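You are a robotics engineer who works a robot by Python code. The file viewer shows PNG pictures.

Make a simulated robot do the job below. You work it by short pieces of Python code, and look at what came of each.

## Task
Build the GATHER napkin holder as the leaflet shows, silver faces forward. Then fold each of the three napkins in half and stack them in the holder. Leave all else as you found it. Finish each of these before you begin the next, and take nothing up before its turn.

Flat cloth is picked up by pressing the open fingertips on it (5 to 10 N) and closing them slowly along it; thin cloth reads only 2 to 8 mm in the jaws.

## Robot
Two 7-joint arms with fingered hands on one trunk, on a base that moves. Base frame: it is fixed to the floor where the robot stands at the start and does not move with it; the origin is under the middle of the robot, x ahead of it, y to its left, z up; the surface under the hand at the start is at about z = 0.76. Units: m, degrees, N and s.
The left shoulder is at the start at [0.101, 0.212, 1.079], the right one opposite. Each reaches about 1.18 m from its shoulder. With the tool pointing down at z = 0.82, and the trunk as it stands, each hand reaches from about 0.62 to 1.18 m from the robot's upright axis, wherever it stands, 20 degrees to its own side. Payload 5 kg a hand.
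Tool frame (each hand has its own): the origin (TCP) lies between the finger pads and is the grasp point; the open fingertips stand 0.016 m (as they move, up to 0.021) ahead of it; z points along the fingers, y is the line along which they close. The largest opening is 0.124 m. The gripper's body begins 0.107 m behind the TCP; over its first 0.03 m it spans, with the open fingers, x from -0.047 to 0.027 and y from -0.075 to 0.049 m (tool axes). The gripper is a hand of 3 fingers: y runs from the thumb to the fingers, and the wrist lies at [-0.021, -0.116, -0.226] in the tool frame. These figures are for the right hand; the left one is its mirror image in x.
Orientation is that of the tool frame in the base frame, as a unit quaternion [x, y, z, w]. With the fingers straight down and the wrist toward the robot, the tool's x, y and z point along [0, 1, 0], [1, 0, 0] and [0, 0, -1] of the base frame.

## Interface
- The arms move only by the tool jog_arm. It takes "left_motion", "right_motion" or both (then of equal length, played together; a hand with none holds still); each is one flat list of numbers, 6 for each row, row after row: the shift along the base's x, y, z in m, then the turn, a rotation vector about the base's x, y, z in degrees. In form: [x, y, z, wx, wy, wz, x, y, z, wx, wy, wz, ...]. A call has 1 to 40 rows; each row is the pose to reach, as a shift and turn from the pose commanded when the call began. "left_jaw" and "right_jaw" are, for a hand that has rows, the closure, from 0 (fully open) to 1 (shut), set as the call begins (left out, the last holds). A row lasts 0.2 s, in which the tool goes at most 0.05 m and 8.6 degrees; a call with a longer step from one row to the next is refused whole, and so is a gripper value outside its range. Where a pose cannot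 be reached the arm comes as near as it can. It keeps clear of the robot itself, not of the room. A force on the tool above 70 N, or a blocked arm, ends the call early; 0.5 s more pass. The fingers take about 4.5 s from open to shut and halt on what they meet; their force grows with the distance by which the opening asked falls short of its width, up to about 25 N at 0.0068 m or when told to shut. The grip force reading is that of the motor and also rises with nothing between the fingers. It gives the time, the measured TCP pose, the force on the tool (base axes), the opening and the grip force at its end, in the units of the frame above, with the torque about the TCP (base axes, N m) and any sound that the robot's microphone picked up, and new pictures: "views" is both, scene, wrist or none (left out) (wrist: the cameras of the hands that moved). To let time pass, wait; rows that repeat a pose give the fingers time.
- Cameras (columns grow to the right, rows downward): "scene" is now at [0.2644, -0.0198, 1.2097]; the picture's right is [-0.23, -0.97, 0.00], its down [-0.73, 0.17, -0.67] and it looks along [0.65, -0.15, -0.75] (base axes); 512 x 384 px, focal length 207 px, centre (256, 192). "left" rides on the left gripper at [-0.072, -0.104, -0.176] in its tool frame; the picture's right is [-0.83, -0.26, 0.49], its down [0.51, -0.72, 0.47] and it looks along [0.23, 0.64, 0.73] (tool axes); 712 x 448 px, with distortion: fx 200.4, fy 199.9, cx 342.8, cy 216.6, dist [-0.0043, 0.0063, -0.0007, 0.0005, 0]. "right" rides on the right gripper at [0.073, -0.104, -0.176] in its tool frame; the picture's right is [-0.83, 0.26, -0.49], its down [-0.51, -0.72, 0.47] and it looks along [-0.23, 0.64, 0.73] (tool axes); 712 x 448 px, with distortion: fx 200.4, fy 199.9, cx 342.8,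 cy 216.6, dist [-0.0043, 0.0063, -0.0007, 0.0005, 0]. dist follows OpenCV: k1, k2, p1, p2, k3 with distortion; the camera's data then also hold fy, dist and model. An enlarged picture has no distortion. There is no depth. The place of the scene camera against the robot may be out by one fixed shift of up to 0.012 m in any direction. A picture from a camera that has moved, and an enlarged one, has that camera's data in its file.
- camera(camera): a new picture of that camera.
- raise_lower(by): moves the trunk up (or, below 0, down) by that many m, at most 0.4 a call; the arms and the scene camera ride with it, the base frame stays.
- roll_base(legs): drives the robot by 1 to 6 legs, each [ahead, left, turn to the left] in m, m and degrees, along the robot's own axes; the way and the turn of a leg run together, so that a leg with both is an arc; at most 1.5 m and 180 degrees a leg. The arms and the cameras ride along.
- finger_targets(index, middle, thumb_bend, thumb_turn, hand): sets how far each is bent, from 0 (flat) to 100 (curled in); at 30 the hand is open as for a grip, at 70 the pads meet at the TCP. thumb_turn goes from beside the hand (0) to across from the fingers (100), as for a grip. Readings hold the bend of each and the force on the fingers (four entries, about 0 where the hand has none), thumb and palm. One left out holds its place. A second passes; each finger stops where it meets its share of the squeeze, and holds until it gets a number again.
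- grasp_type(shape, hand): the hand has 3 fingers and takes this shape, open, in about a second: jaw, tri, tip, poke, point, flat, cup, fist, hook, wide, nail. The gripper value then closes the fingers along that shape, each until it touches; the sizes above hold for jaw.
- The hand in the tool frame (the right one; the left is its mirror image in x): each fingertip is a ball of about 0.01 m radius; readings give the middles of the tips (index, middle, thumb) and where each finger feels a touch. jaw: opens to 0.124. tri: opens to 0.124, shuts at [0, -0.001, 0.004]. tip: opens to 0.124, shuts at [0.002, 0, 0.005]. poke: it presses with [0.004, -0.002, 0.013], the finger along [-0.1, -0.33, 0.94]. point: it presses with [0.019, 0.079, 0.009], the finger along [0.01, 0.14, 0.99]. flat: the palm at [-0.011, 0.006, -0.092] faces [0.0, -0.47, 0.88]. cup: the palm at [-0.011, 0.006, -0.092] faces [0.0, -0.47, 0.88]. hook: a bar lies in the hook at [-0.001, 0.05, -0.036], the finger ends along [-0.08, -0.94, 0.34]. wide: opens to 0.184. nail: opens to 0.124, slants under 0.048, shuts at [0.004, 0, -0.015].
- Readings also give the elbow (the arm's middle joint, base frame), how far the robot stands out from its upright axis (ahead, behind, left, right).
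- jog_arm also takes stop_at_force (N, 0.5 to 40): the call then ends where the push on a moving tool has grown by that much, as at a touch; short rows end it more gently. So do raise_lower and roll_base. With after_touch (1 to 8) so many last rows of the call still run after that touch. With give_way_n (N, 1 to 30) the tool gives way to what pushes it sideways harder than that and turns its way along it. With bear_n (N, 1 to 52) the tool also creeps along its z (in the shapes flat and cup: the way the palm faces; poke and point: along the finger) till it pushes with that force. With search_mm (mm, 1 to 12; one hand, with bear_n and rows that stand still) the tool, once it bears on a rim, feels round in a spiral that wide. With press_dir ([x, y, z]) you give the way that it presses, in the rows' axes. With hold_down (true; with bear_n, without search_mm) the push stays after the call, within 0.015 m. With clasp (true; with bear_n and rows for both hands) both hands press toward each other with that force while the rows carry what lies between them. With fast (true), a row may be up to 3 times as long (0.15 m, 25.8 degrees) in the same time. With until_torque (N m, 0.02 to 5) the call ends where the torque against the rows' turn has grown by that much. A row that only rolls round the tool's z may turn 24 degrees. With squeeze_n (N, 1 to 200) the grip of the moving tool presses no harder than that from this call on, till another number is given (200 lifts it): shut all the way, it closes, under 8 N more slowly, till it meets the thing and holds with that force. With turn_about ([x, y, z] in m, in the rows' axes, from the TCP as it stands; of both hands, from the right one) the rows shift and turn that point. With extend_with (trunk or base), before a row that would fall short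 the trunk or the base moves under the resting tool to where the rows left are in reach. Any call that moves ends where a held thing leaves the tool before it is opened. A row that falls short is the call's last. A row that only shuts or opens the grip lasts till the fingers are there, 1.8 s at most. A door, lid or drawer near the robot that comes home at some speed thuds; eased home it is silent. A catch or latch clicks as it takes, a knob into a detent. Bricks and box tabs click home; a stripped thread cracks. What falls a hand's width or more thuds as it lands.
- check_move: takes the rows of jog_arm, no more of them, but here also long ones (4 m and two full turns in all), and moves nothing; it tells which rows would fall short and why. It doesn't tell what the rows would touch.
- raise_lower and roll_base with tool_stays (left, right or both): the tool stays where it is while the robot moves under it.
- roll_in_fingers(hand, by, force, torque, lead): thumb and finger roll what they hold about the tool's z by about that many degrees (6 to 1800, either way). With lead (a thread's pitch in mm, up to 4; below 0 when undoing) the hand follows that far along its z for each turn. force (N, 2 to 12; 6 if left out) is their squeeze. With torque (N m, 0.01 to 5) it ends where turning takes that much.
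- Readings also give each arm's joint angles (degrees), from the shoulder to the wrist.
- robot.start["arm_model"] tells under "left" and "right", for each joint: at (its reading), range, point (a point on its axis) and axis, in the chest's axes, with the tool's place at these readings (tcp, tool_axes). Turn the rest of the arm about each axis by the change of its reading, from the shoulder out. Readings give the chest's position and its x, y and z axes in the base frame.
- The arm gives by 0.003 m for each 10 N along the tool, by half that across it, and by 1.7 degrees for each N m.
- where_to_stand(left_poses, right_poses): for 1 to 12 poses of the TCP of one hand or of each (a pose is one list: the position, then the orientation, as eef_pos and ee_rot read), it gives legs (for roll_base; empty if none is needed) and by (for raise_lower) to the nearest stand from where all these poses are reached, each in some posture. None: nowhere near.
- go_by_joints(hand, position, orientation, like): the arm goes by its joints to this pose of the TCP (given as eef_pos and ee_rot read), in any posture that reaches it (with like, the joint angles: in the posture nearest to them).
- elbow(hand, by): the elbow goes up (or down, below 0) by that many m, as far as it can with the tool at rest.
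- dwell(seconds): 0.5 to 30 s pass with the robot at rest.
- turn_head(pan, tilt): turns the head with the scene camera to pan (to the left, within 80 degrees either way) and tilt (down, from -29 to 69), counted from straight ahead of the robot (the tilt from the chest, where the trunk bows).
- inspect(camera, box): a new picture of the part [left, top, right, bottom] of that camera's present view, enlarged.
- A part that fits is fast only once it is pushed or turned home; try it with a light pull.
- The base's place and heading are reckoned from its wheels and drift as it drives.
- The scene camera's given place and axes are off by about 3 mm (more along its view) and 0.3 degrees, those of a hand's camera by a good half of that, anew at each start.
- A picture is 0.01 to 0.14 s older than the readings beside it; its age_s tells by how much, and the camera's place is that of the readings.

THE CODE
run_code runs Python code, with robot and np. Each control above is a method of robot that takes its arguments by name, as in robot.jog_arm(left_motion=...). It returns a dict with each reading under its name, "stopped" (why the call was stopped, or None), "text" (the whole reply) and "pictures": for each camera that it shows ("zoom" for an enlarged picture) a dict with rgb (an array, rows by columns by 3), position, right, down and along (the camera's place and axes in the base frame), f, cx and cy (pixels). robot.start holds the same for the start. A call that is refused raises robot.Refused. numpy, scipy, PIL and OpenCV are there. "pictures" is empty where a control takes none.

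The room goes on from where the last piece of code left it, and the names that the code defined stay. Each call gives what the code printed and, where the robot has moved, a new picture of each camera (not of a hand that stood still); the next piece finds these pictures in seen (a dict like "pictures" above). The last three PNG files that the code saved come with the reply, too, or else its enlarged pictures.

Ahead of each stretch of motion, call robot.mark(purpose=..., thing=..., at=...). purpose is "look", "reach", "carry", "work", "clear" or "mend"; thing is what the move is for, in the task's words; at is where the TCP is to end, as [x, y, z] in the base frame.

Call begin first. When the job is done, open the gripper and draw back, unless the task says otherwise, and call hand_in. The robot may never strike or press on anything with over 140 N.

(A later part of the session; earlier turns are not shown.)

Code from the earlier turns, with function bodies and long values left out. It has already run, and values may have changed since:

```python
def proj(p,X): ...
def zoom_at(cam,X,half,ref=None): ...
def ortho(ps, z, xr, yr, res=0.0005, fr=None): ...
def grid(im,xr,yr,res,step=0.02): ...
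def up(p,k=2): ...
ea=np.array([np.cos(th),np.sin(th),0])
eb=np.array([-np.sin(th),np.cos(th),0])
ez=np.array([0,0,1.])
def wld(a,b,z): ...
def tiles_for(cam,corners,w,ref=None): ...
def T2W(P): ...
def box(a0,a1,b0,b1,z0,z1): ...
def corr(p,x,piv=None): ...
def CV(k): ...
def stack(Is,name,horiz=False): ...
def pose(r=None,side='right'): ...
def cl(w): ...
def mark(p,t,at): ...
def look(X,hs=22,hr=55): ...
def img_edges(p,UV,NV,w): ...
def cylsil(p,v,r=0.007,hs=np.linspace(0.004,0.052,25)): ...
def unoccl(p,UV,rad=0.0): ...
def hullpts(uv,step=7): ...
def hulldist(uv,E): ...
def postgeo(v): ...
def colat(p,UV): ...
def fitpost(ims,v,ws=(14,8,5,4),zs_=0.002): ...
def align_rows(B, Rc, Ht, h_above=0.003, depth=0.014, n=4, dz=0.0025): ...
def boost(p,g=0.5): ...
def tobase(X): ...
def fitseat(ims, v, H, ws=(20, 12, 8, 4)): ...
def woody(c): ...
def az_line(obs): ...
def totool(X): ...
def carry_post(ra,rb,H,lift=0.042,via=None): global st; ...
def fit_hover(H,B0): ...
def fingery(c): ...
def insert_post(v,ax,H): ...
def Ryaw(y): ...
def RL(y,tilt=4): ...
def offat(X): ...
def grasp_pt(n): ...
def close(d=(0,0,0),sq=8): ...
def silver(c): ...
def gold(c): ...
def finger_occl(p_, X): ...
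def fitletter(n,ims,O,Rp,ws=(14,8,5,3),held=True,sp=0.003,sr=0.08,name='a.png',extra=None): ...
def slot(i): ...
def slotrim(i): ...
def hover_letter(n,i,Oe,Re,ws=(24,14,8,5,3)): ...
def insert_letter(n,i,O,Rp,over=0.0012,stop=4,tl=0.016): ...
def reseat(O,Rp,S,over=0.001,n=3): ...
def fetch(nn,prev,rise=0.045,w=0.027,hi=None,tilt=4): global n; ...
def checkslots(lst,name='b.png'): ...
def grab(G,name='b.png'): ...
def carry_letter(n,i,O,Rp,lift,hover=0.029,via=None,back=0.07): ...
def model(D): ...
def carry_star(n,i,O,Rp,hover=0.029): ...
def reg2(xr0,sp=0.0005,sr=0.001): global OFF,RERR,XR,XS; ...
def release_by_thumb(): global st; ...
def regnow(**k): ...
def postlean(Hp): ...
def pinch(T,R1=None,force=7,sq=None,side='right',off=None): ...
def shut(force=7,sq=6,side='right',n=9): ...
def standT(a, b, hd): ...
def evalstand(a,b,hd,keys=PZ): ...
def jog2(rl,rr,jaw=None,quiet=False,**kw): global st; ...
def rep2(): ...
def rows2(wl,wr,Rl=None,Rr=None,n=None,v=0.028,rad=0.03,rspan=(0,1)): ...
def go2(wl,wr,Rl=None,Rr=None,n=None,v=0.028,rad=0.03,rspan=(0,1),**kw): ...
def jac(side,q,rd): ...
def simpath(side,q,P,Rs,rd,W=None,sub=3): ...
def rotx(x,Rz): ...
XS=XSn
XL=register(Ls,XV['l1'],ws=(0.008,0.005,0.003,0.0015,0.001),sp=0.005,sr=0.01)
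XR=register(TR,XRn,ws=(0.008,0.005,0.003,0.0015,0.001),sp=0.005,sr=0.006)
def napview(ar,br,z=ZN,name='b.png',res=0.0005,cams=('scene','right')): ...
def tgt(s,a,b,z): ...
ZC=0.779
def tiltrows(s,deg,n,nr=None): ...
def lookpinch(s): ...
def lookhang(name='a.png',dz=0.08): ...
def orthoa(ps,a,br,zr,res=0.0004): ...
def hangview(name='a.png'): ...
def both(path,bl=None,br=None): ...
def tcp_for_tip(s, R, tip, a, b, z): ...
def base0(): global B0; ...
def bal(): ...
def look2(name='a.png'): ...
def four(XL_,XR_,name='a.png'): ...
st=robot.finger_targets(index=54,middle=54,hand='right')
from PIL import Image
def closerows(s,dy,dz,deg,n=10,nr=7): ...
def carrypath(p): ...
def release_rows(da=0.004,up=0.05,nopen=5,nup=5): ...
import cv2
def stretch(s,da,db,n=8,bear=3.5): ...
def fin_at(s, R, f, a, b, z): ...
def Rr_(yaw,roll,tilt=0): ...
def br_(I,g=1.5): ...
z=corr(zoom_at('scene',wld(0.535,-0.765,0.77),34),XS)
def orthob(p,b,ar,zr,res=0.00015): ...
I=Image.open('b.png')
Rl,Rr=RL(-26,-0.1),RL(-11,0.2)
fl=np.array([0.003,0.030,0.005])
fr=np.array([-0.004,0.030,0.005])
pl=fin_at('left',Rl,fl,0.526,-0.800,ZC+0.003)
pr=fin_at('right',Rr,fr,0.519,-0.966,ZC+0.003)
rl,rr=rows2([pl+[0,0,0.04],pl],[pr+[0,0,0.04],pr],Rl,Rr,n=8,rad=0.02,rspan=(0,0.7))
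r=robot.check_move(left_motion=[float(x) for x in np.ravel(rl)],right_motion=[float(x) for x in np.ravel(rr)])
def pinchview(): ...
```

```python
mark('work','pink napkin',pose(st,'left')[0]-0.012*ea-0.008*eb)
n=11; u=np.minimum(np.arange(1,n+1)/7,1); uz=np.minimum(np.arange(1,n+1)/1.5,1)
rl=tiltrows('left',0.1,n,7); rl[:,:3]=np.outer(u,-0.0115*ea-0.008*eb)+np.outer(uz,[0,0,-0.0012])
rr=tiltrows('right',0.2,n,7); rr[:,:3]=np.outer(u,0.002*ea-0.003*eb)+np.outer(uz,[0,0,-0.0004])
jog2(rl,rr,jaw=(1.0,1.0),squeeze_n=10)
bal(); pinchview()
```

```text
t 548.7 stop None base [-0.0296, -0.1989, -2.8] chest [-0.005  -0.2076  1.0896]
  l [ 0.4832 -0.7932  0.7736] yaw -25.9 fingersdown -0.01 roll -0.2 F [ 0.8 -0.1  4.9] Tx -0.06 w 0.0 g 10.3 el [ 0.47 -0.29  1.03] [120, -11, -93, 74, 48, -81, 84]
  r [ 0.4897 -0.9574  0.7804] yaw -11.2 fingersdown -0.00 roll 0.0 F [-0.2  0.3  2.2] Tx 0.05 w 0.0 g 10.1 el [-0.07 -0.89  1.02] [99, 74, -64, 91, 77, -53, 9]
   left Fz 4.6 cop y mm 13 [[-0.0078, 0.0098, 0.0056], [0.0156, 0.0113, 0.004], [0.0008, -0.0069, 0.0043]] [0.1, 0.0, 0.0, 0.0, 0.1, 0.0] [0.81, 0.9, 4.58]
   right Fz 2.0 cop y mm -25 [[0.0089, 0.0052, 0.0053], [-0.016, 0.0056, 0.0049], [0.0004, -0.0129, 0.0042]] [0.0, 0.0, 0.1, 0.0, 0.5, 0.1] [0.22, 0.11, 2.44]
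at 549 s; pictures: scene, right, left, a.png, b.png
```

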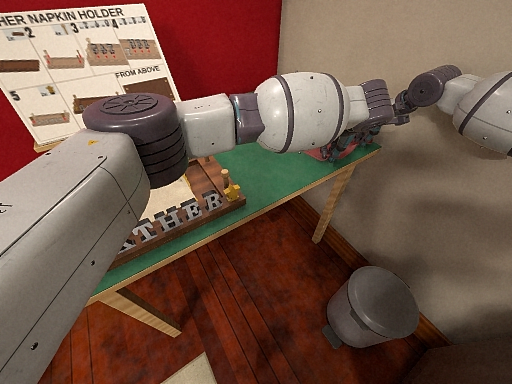

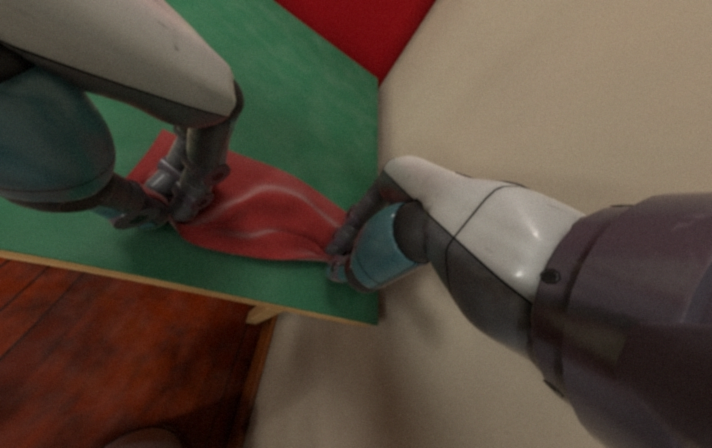

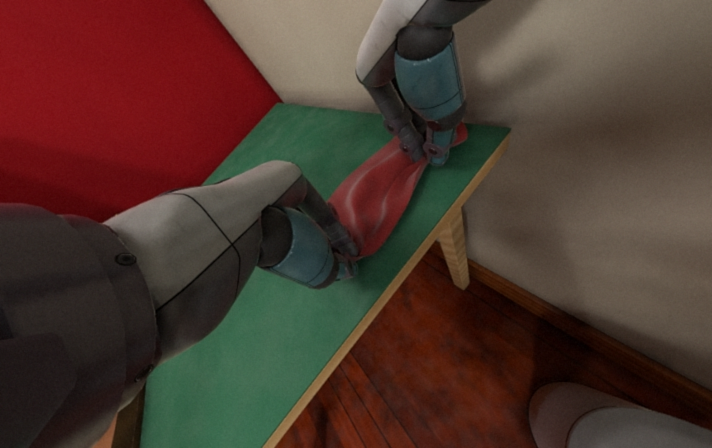

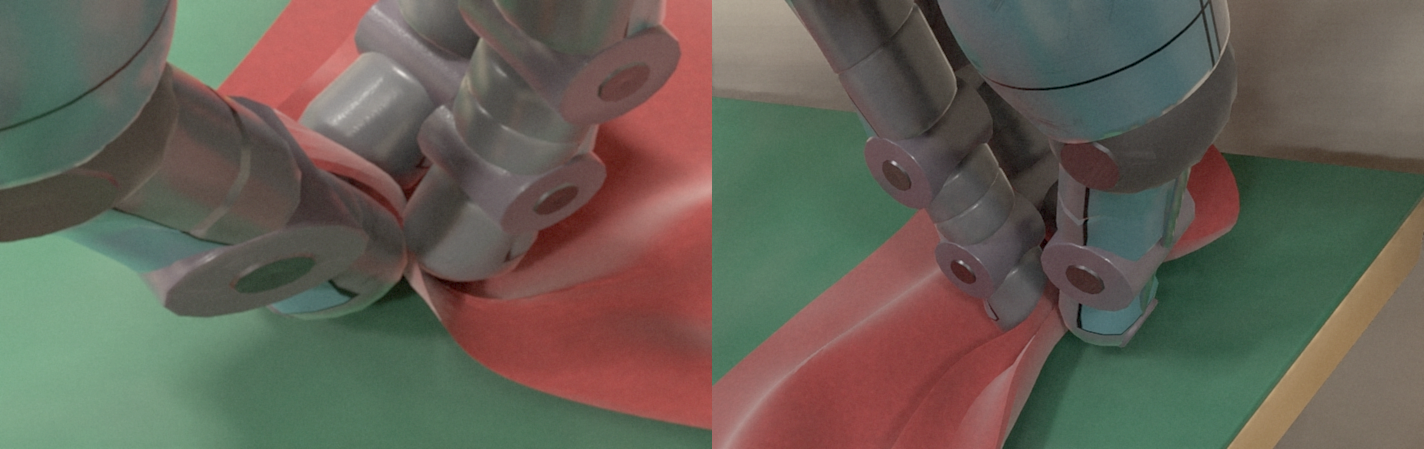

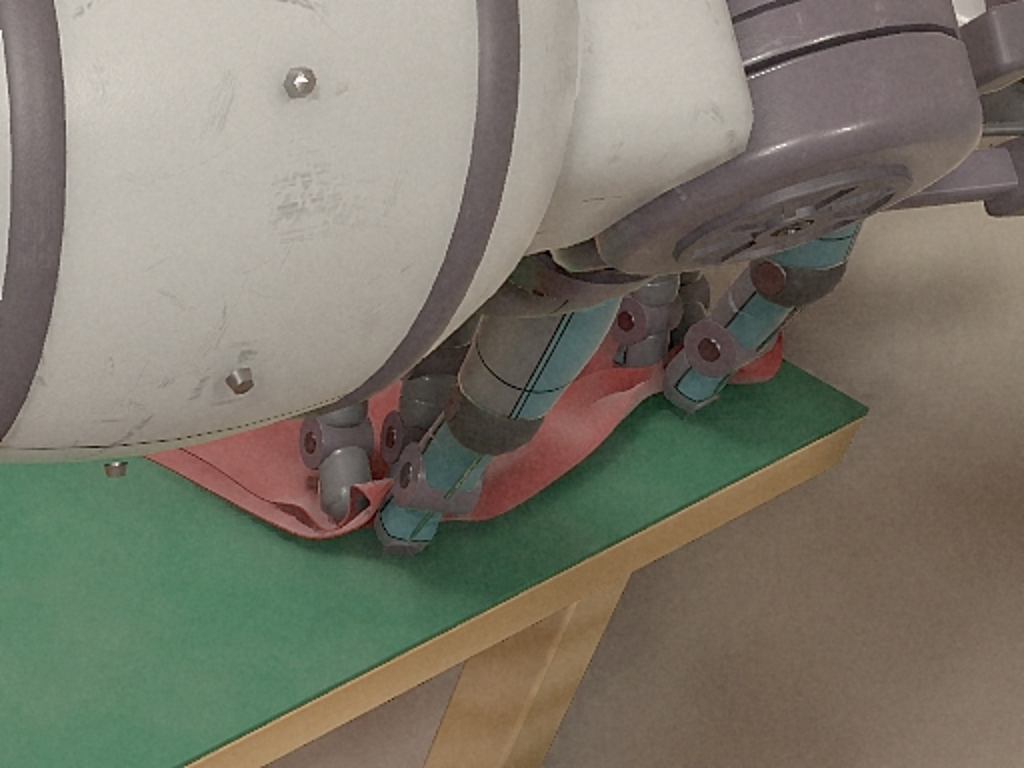

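```python
BL,BR=-0.745,-0.911
wl=[tgt('left',0.489,-0.797,0.81),tgt('left',0.515,-0.792,0.885),tgt('left',0.535,BL,0.94)]
wr=[tgt('right',0.495,-0.959,0.81),tgt('right',0.515,-0.957,0.885),tgt('right',0.535,BR,0.94)]
mark('carry','pink napkin',wl[-1])
rl,rr=rows2(wl,wr,RL(-23,0),RL(-4,0),n=12)
r=robot.check_move(left_motion=[float(x) for x in np.ravel(rl)],right_motion=[float(x) for x in np.ravel(rr)]); assert r['text'].startswith('every'), r['text']
jog2(rl,rr)
_=hangview()
I=Image.open('a.png'); Image.fromarray(br_(np.array(I.convert('RGB')))).save('a.png')
```

```text
t 551.7 stop None base [-0.0296, -0.1989, -2.8] chest [-0.0048 -0.2084  1.0899]
  l [ 0.5321 -0.7405  0.931 ] yaw -23.1 fingersdown 0.18 roll 0.3 F [0.1 0.2 0. ] Tx -0.03 w 0.0 g 10.6 el [ 0.5  -0.24  1.12] [131, -4, -86, 79, 58, -88, 79]
  r [ 0.5325 -0.9093  0.9399] yaw -3.9 fingersdown -0.02 roll 0.2 F [0.1 0.1 0.3] Tx 0.06 w 0.0 g 9.9 el [-0.01 -0.89  1.04] [112, 68, -59, 90, 82, -70, 4]
[ 0.5349 -0.745   0.938 ] [ 0.5352 -0.9109  0.9389]
at 552 s; pictures: scene, right, left, a.png
```

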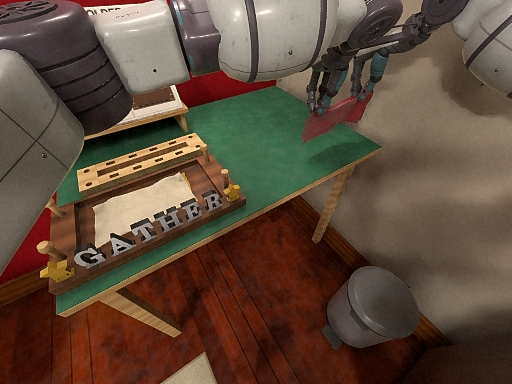

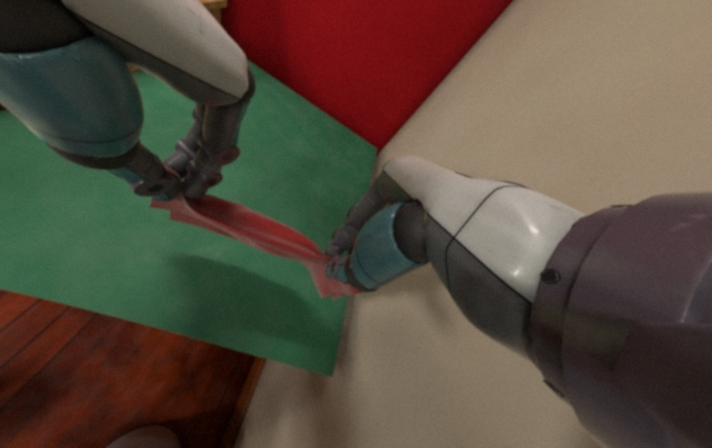

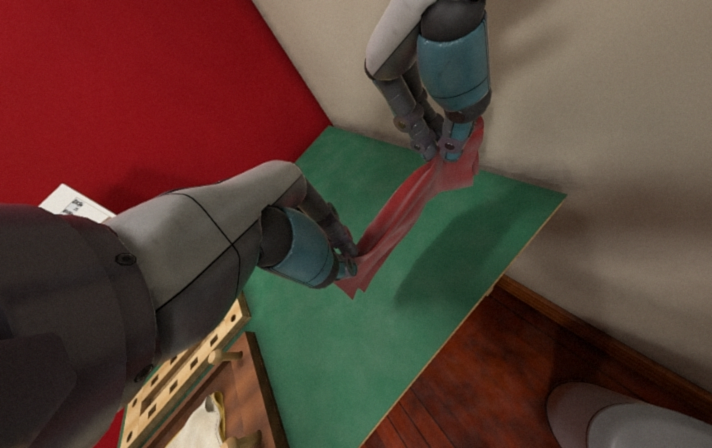

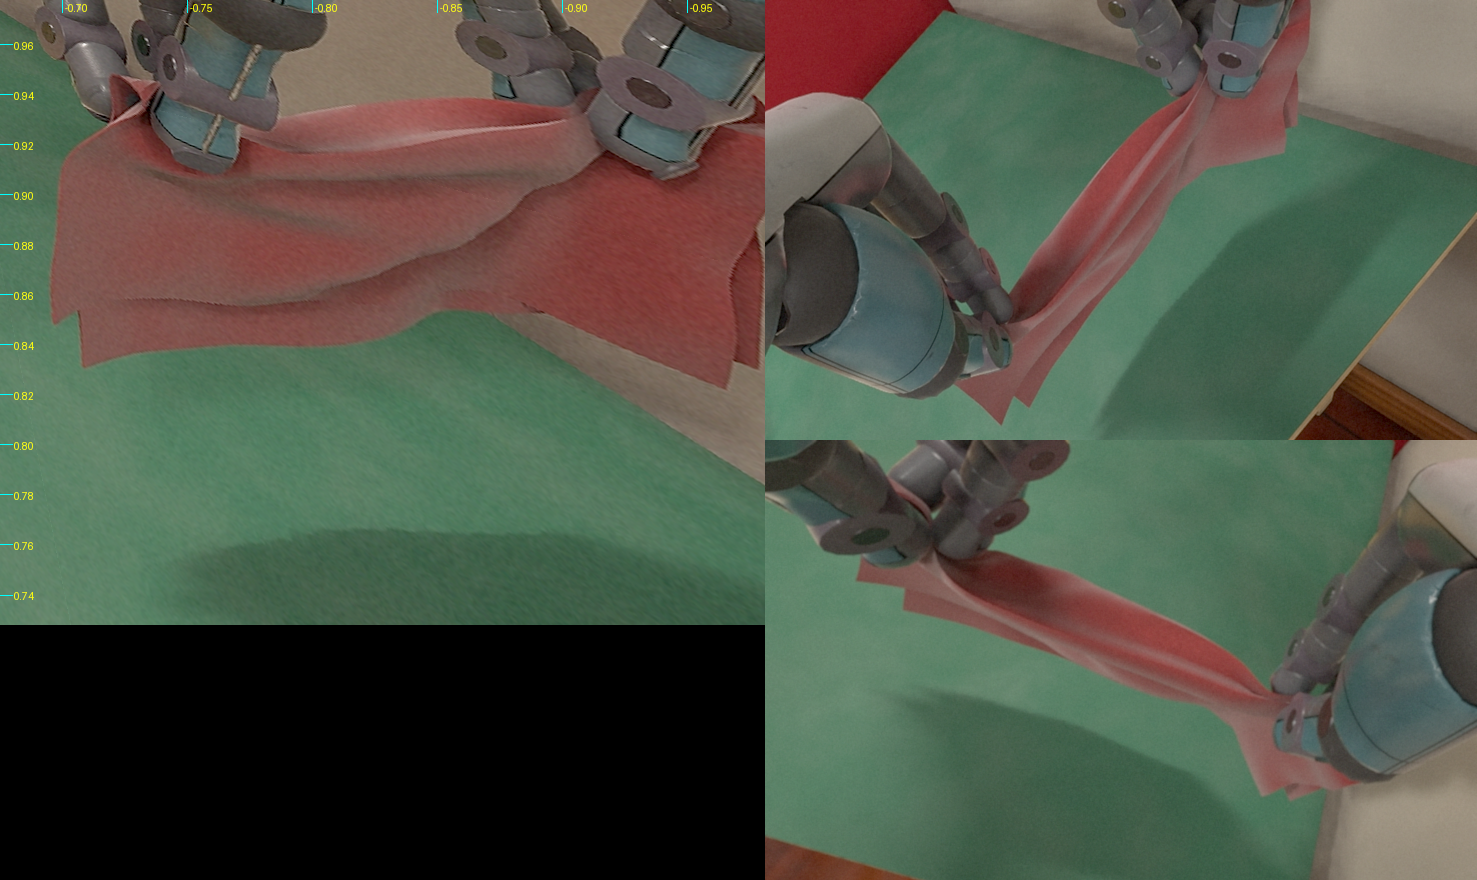

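```python
TL,TR=-0.145,-0.313
wl,wr=carrypath([(0.545,0.10,0.99),(0.555,0.86,0.995),(0.55,1,0.98),(0.545,1,0.915)])
mark('carry','pink napkin',wl[-1])
rl,rr=rows2(wl,wr,RL(-22,0),RL(8,0),v=0.028,rad=0.04,rspan=(0.1,0.9))
r=robot.check_move(left_motion=[float(x) for x in np.ravel(rl)],right_motion=[float(x) for x in np.ravel(rr)]); print(len(rl)); assert r['text'].startswith('every'), r['text']
jog2(rl,rr)
_=hangview()
napview((0.47,0.64),(-0.38,-0.07),z=0.82,name='b.png',res=0.0005,cams=('scene','left','right'))
```

```text
25
t 557.4 stop None base [-0.0295, -0.1988, -2.8] chest [-0.0047 -0.2082  1.0895]
  l [ 0.5416 -0.1408  0.9083] yaw -21.9 fingersdown -0.18 roll -0.3 F [ 0.2 -0.3  0.1] Tx -0.01 w 0.0 g 10.0 el [0.38 0.36 1.08] [124, 75, -78, 142, 64, -80, 66]
  r [ 0.5421 -0.3113  0.9162] yaw 8.2 fingersdown 0.10 roll -0.1 F [0.3 0.7 0.2] Tx 0.05 w 0.0 g 10.1 el [ 0.28 -0.75  1.03] [118, 29, -73, 124, 58, -88, 62]
[ 0.5444 -0.1453  0.9153] [ 0.5448 -0.3129  0.9152]
at 558 s; pictures: scene, right, left, a.png, b.png
```

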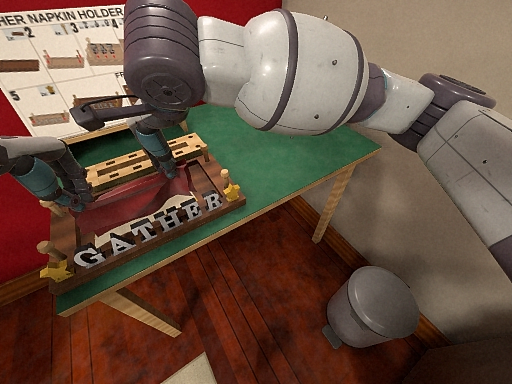

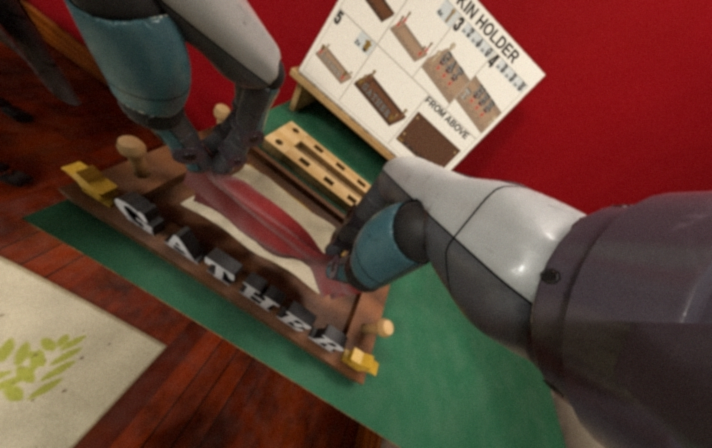

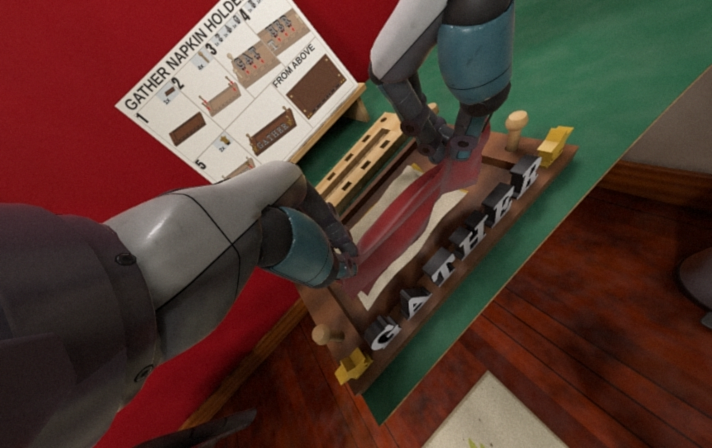

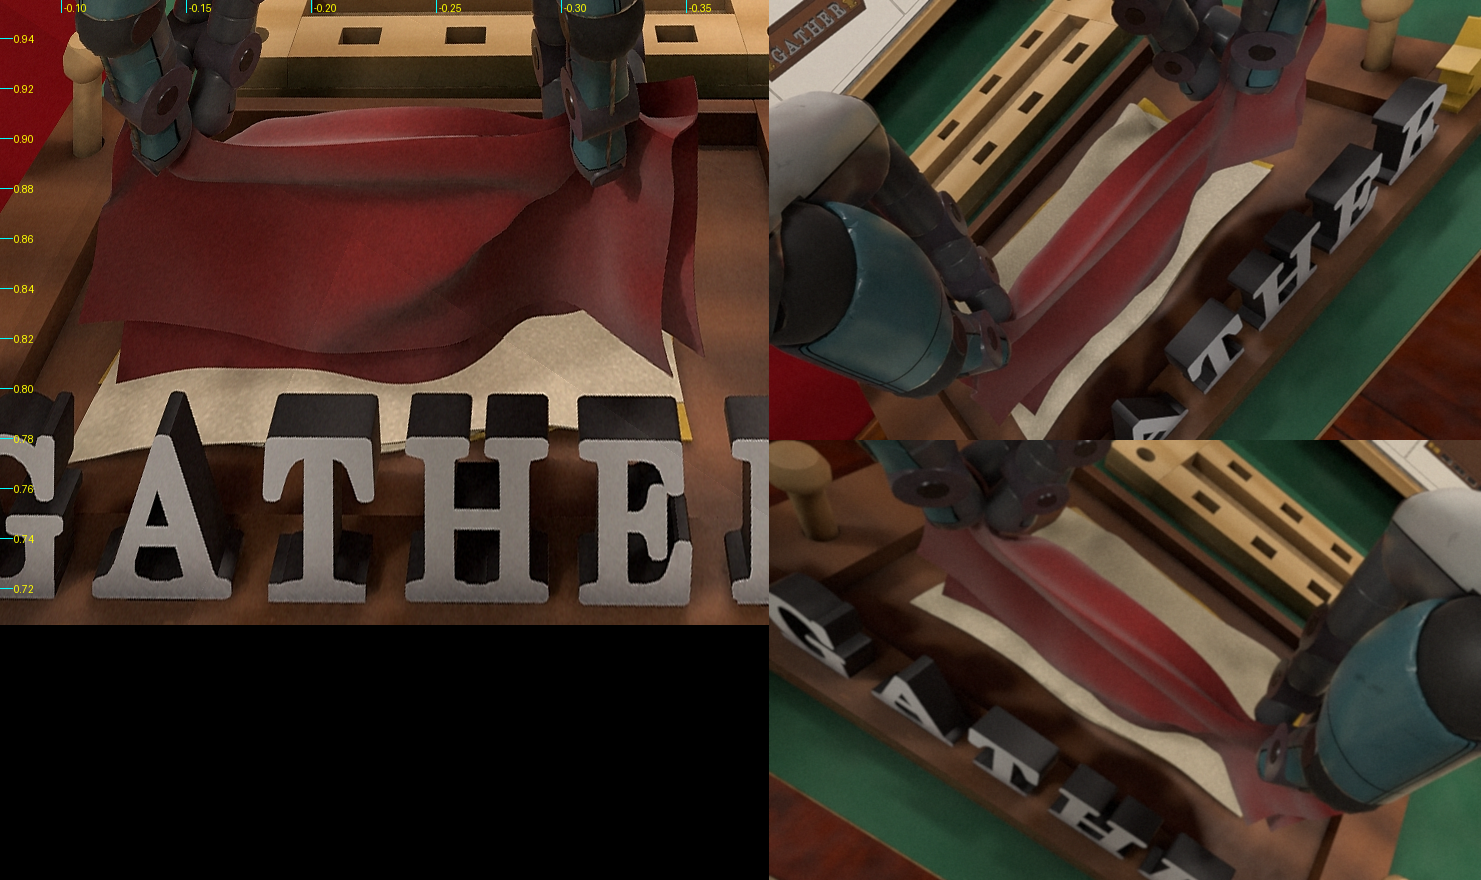

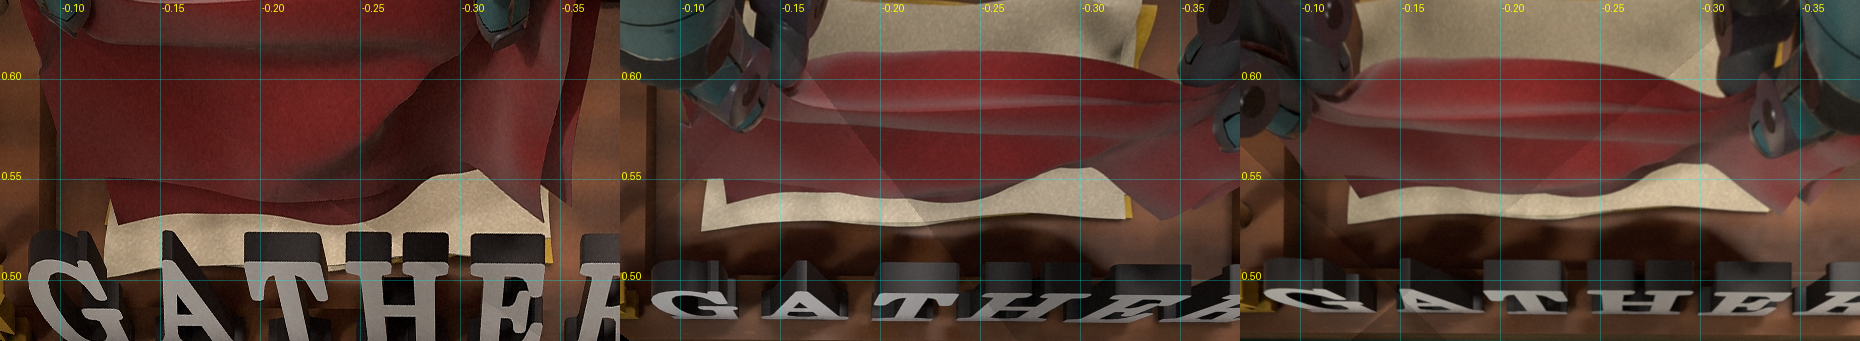

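```python
LAY=[(0.547,0.895),(0.564,0.879),(0.589,0.857),(0.612,0.831),(0.625,0.815),(0.631,0.806)]
wl,wr=both(LAY,TL+0.001,TR-0.001)
mark('carry','pink napkin',wl[-1])
rl,rr=rows2(wl,wr,RL(-20,0),RL(10,0),n=15,rad=0.02,rspan=(0.3,1))
r=robot.check_move(left_motion=[float(x) for x in np.ravel(rl)],right_motion=[float(x) for x in np.ravel(rr)]); assert r['text'].startswith('every'), r['text']
jog2(rl,rr)
def trayview(z=0.784):
    napview((0.50,0.72),(-0.42,-0.06),z=z,name='b.png',res=0.00056,cams=('scene','left','right'))
    I=Image.open('b.png'); Image.fromarray(br_(np.array(I.convert('RGB')))).save('b.png')
trayview()
```

```text
t 561.1 stop None base [-0.0295, -0.1989, -2.8] chest [-0.0047 -0.2082  1.0891]
  l [ 0.6285 -0.1394  0.799 ] yaw -19.9 fingersdown 0.32 roll -0.0 F [-0.4 -1.   0.3] Tx -0.1 w 0.0 g 10.3 el [0.4  0.34 1.04] [115, 72, -84, 130, 51, -70, 64]
  r [ 0.6279 -0.3126  0.8071] yaw 9.6 fingersdown 0.38 roll 0.2 F [0.1 1.6 0.4] Tx 0.01 w 0.0 g 9.8 el [ 0.29 -0.73  0.97] [111, 26, -78, 111, 50, -77, 54]
at 561 s; pictures: scene, right, left, b.png
```

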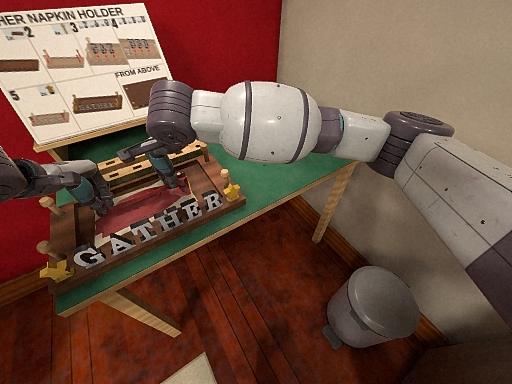

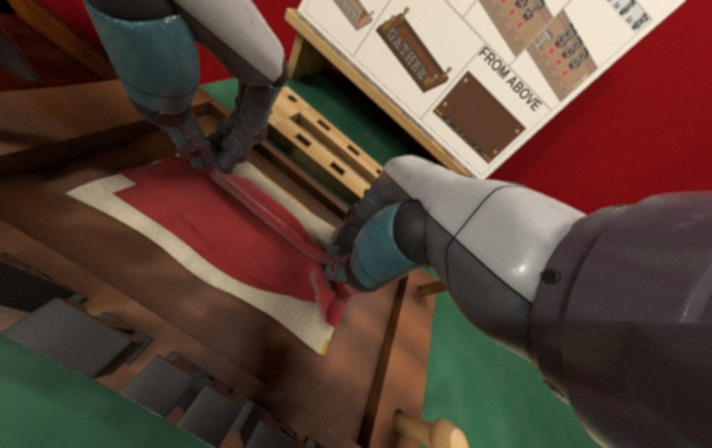

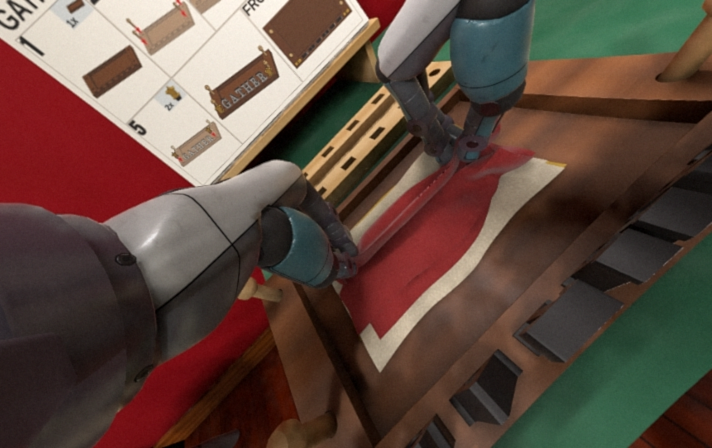

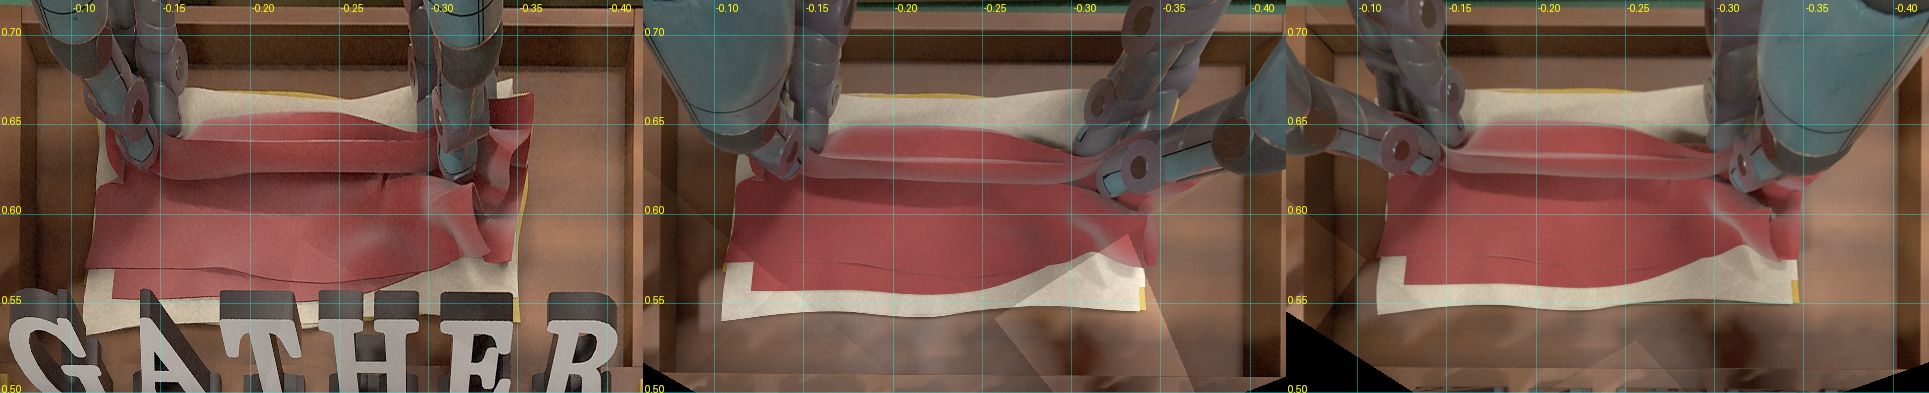

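```python
c=wld(0.60,-0.325,0.79)
a=zoom_at('scene',c,44); b=zoom_at('left',c,90); d_=zoom_at('right',c,100)
stack([br_(up(a,1.25)['rgb']),br_(b['rgb'])],'a.png',True); Image.fromarray(br_(d_['rgb'])).save('b.png')
```

```text
at 561 s; pictures: a.png, b.png
```

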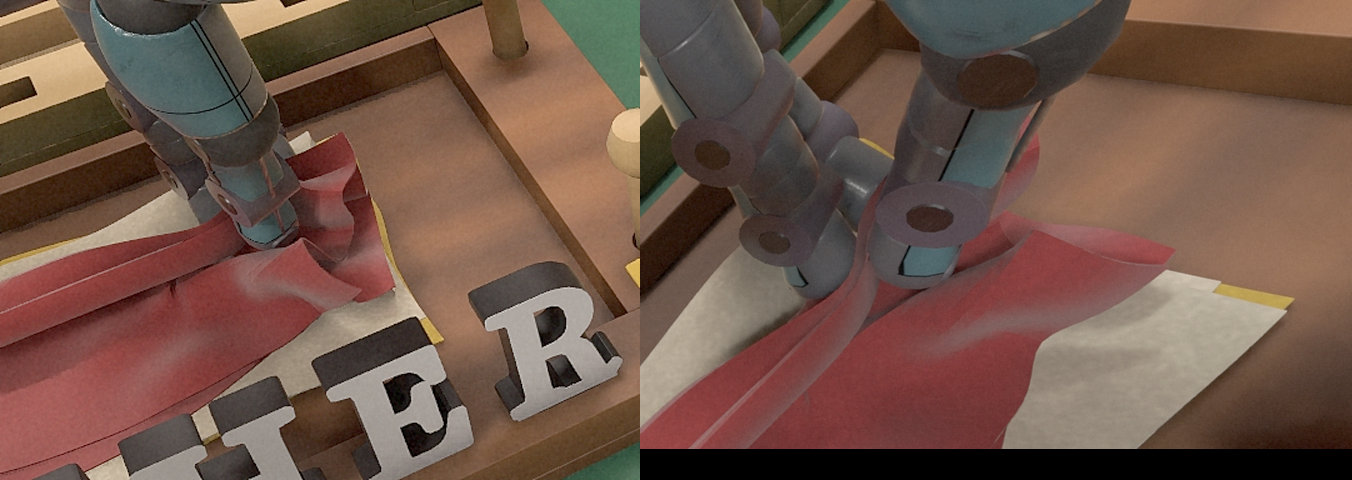

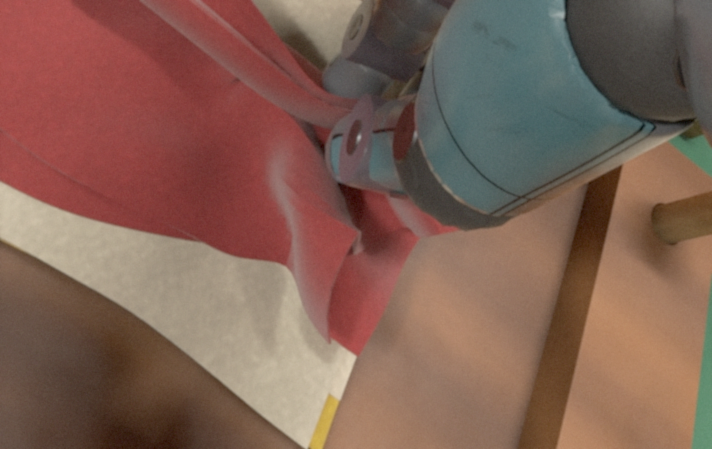

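```python
mark('clear','pink napkin',pose(st,'left')[0]+0.025*ea+[0,0,0.06])
path=[(0.002,0.001),(0.005,0.002),(0.008,0.004),(0.011,0.006),(0.014,0.008),(0.019,0.011),(0.025,0.016),(0.030,0.026),(0.032,0.042),(0.032,0.056),(0.032,0.062)]
R_=[np.r_[da*ea+[0,0,dz],0,0,0] for da,dz in path]
jog2(R_,R_,jaw=(cl(0.030),cl(0.030)))
trayview()
c=wld(0.615,-0.23,0.785)
a=zoom_at('scene',c,100); Image.fromarray(br_(up(a,2)['rgb'])).save('a.png')
```

```text
t 563.8 stop None base [-0.0296, -0.1988, -2.8] chest [-0.0045 -0.2083  1.0891]
  l [ 0.6612 -0.1393  0.8612] yaw -19.9 fingersdown -0.16 roll 0.0 F [0.5 0.8 0.7] Tx 0.06 w 0.031 g 0.0 el [0.41 0.34 1.06] [120, 71, -82, 126, 59, -72, 59]
  r [ 0.6602 -0.3125  0.8688] yaw 9.7 fingersdown -0.06 roll -0.1 F [ 0.2 -0.2  0.1] Tx 0.04 w 0.0305 g 0.0 el [ 0.31 -0.71  1.  ] [116, 24, -76, 106, 55, -79, 51]
at 564 s; pictures: scene, right, left, b.png, a.png
```

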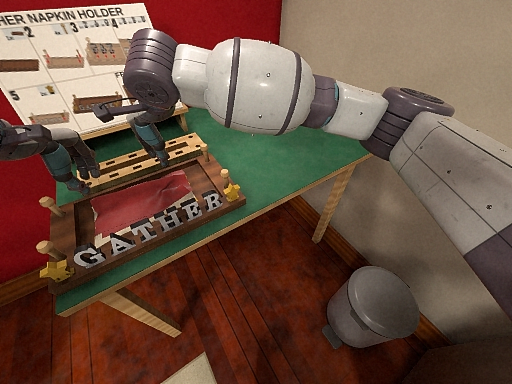

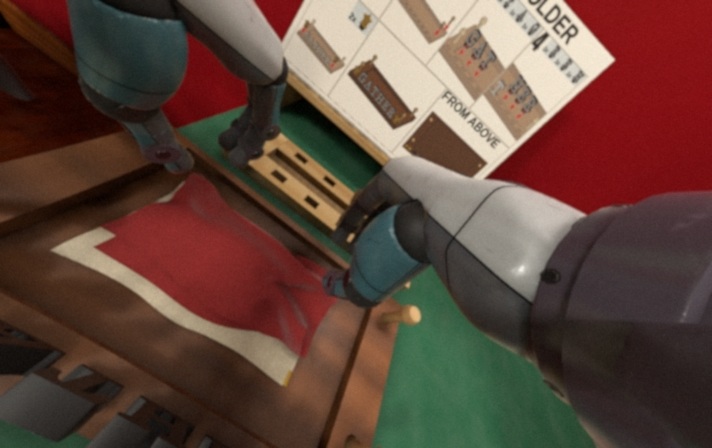

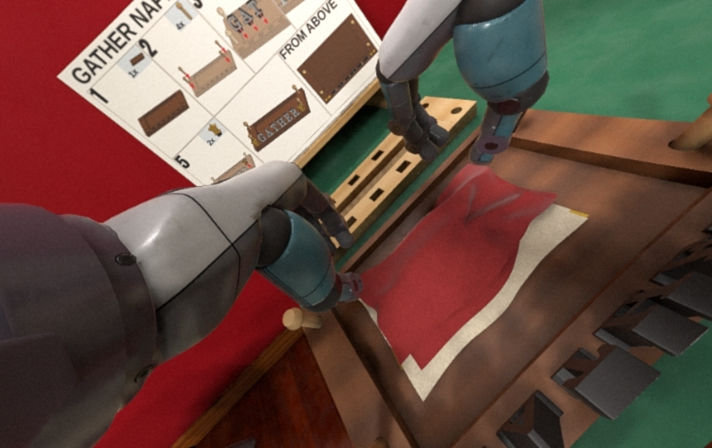

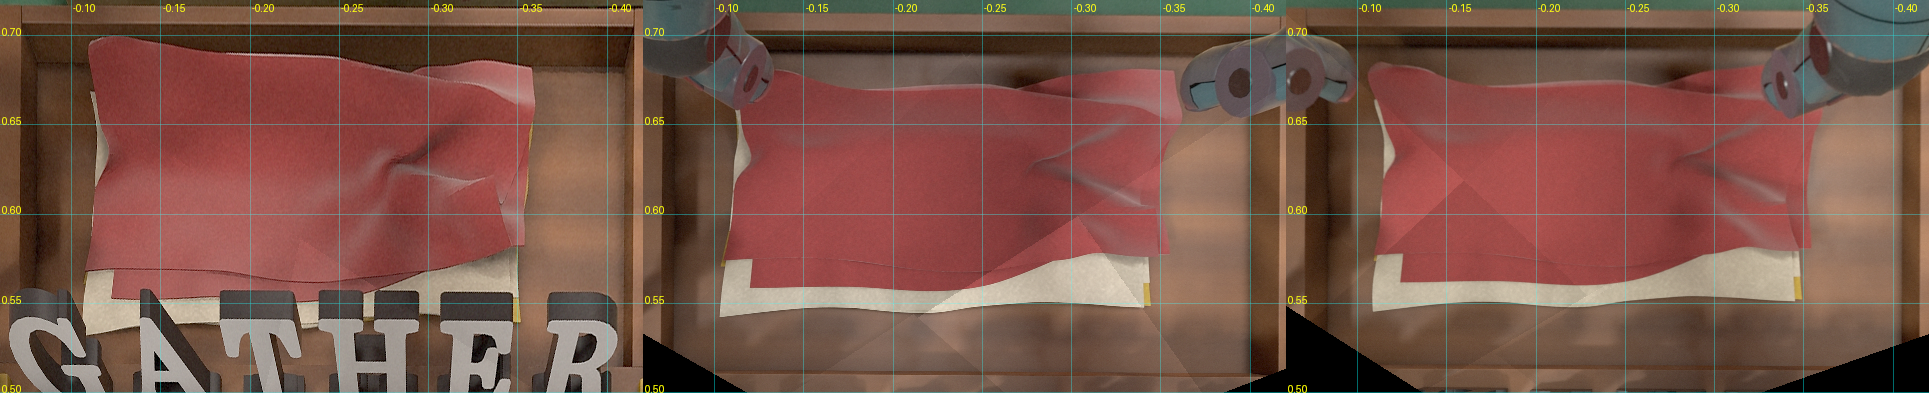

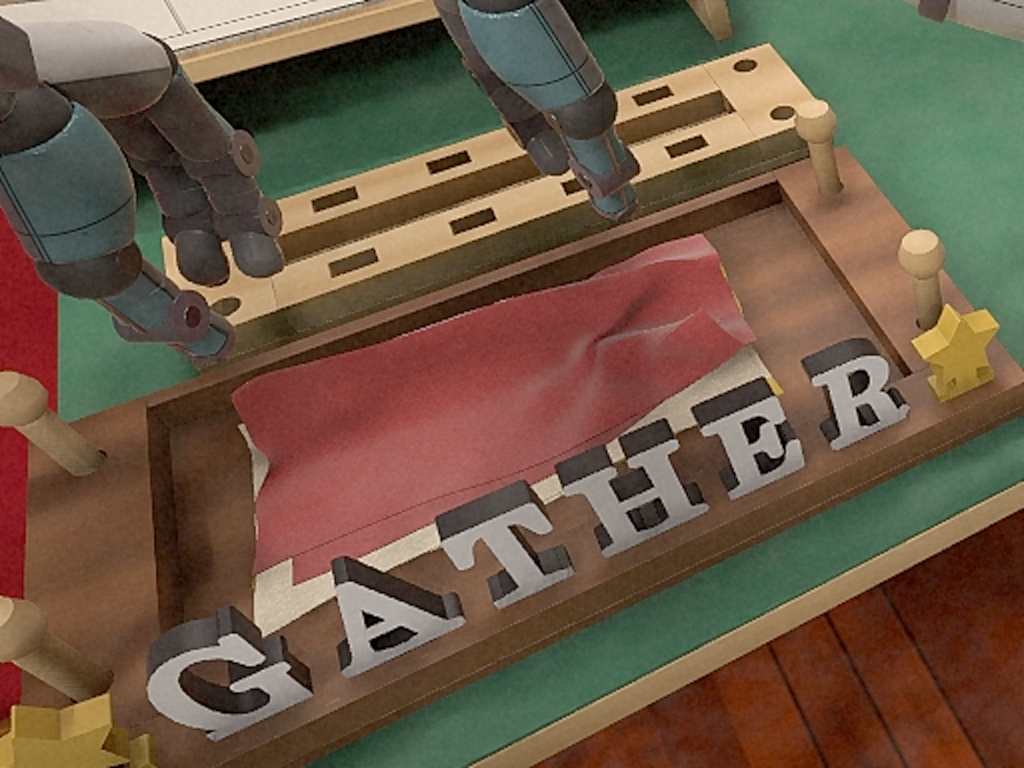

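```python
ar,br=(0.53,0.71),(-0.38,-0.08); res=0.0005
TT={c:[corr(t_,{'scene':XS,'right':XR,'left':XL}[c]) for t_ in tiles_for(c,box(ar[0],ar[1],br[0],br[1],0.775,0.82),86 if c=='scene' else 150)] for c in ('left','right','scene')}
print({c:len(TT[c]) for c in TT})
zs=np.arange(0.768,0.83,0.0015); sc=[]
def nrm(I):
    g=np.asarray(I).astype('f').mean(2); g=cv2.GaussianBlur(g,(0,0),1.0); h=g-cv2.GaussianBlur(g,(0,0),5)
    return np.clip(h/(np.sqrt(cv2.GaussianBlur(h*h,(0,0),6))+0.2),-2.5,2.5)
for z in zs:
    A_,B_,C_=[nrm(ortho(TT[c],z,ar,br,res,T2W)) for c in ('left','right','scene')]
    sc.append(cv2.GaussianBlur(A_*B_+0.5*(A_*C_+B_*C_),(0,0),9))
sc=np.array(sc); H=zs[sc.argmax(0)]; Q=sc.max(0)
V=cv2.applyColorMap(np.clip((H-0.768)/0.06*255,0,255).astype(np.uint8),cv2.COLORMAP_JET)[...,::-1].copy(); V[Q<0.15]=0
stack([np.array(grid(V,ar,br,res,0.05)),br_(np.array(grid(ortho(TT['left'],0.795,ar,br,res,T2W),ar,br,res,0.05).convert('RGB')))],'a.png',True)
for a in np.arange(0.69,0.55,-0.015):
    i=int((ar[1]-a)/res); print(round(a,3),[round(float(H[i,int((br[1]-b)/res)]),3) for b in np.arange(-0.12,-0.36,-0.028)])
```

```text
{'left': 12, 'right': 12, 'scene': 4}
0.69 [0.798, 0.808, 0.786, 0.784, 0.81, 0.777, 0.769, 0.777, 0.778]
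0.675 [0.802, 0.793, 0.775, 0.768, 0.768, 0.774, 0.768, 0.777, 0.79]
0.66 [0.787, 0.802, 0.81, 0.772, 0.796, 0.817, 0.783, 0.774, 0.778]
0.645 [0.781, 0.829, 0.829, 0.774, 0.781, 0.784, 0.792, 0.798, 0.817]
0.63 [0.783, 0.822, 0.781, 0.811, 0.828, 0.796, 0.811, 0.768, 0.771]
0.615 [0.819, 0.772, 0.829, 0.826, 0.801, 0.774, 0.778, 0.772, 0.775]
0.6 [0.774, 0.772, 0.781, 0.814, 0.826, 0.774, 0.774, 0.768, 0.796]
0.585 [0.774, 0.774, 0.82, 0.816, 0.772, 0.787, 0.793, 0.772, 0.789]
0.57 [0.772, 0.826, 0.826, 0.774, 0.79, 0.816, 0.82, 0.775, 0.771]
0.555 [0.829, 0.792, 0.771, 0.829, 0.772, 0.813, 0.787, 0.787, 0.825]
at 564 s; pictures: a.png
```

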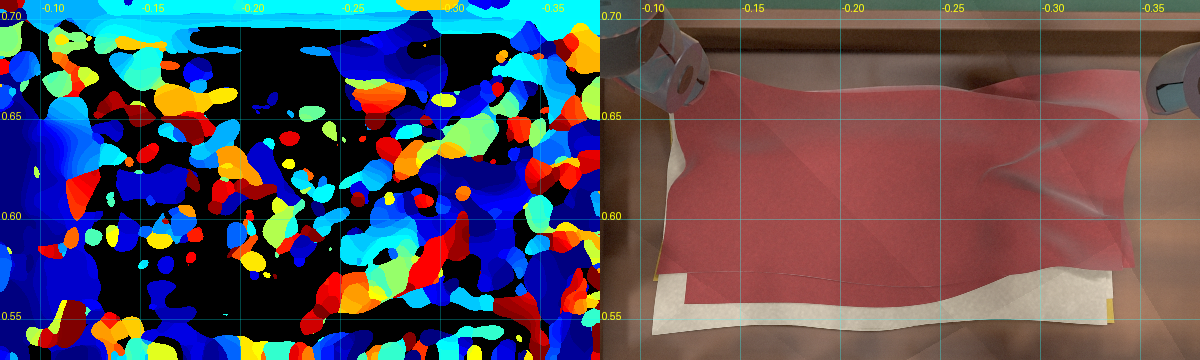

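```python
wl=[tgt('left',0.655,-0.135,0.94),tgt('left',0.60,0.06,1.0)]
wr=[tgt('right',0.655,-0.325,0.94),tgt('right',0.55,-0.60,1.0)]
mark('clear','napkin holder',wl[-1])
rl,rr=rows2(wl,wr,RL(-22,0),RL(-5,0),n=16,v=0.032,rad=0.04)
r=robot.check_move(left_motion=[float(x) for x in np.ravel(rl)],right_motion=[float(x) for x in np.ravel(rr)]); print(len(rl),r['text'][:400]); assert r['text'].startswith('every')
jog2(rl,rr,jaw=(0.0,0.0))
c=wld(0.59,-0.24,0.79)
a=zoom_at('scene',c,130); Image.fromarray(br_(up(a,2.5)['rgb'],1.3)).save('a.png')
b=zoom_at('right',wld(0.61,-0.29,0.79),110); d_=zoom_at('left',wld(0.61,-0.17,0.79),110)
stack([br_(d_['rgb']),br_(b['rgb'])],'b.png',True)
```

```text
16 every row is in reach
left fingertips at the last pose, as now bent (base frame): [[0.577, 0.221, 0.987], [0.58, 0.245, 0.988], [0.528, 0.234, 0.99]]
right fingertips at the last pose, as now bent (base frame): [[0.718, -0.406, 0.996], [0.723, -0.429, 0.996], [0.67, -0.424, 0.998]]
t 567.5 stop None base [-0.0296, -0.1989, -2.8] chest [-0.0047 -0.2084  1.0888]
  l [0.5966 0.0647 0.9925] yaw -22.1 fingersdown 0.08 roll 0.1 F [0.2 1.  0.2] Tx -0.03 w 0.1172 g 0.0 el [0.22 0.45 1.09] [128, 97, -70, 129, 84, -74, 31]
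  r [ 0.5476 -0.5988  1.0014] yaw -4.7 fingersdown -0.00 roll 0.0 F [0.3 0.  0.5] Tx 0.1 w 0.121 g 0.0 el [ 0.11 -0.86  1.06] [121, 54, -63, 116, 70, -85, 44]
at 568 s; pictures: scene, right, left, a.png, b.png
```

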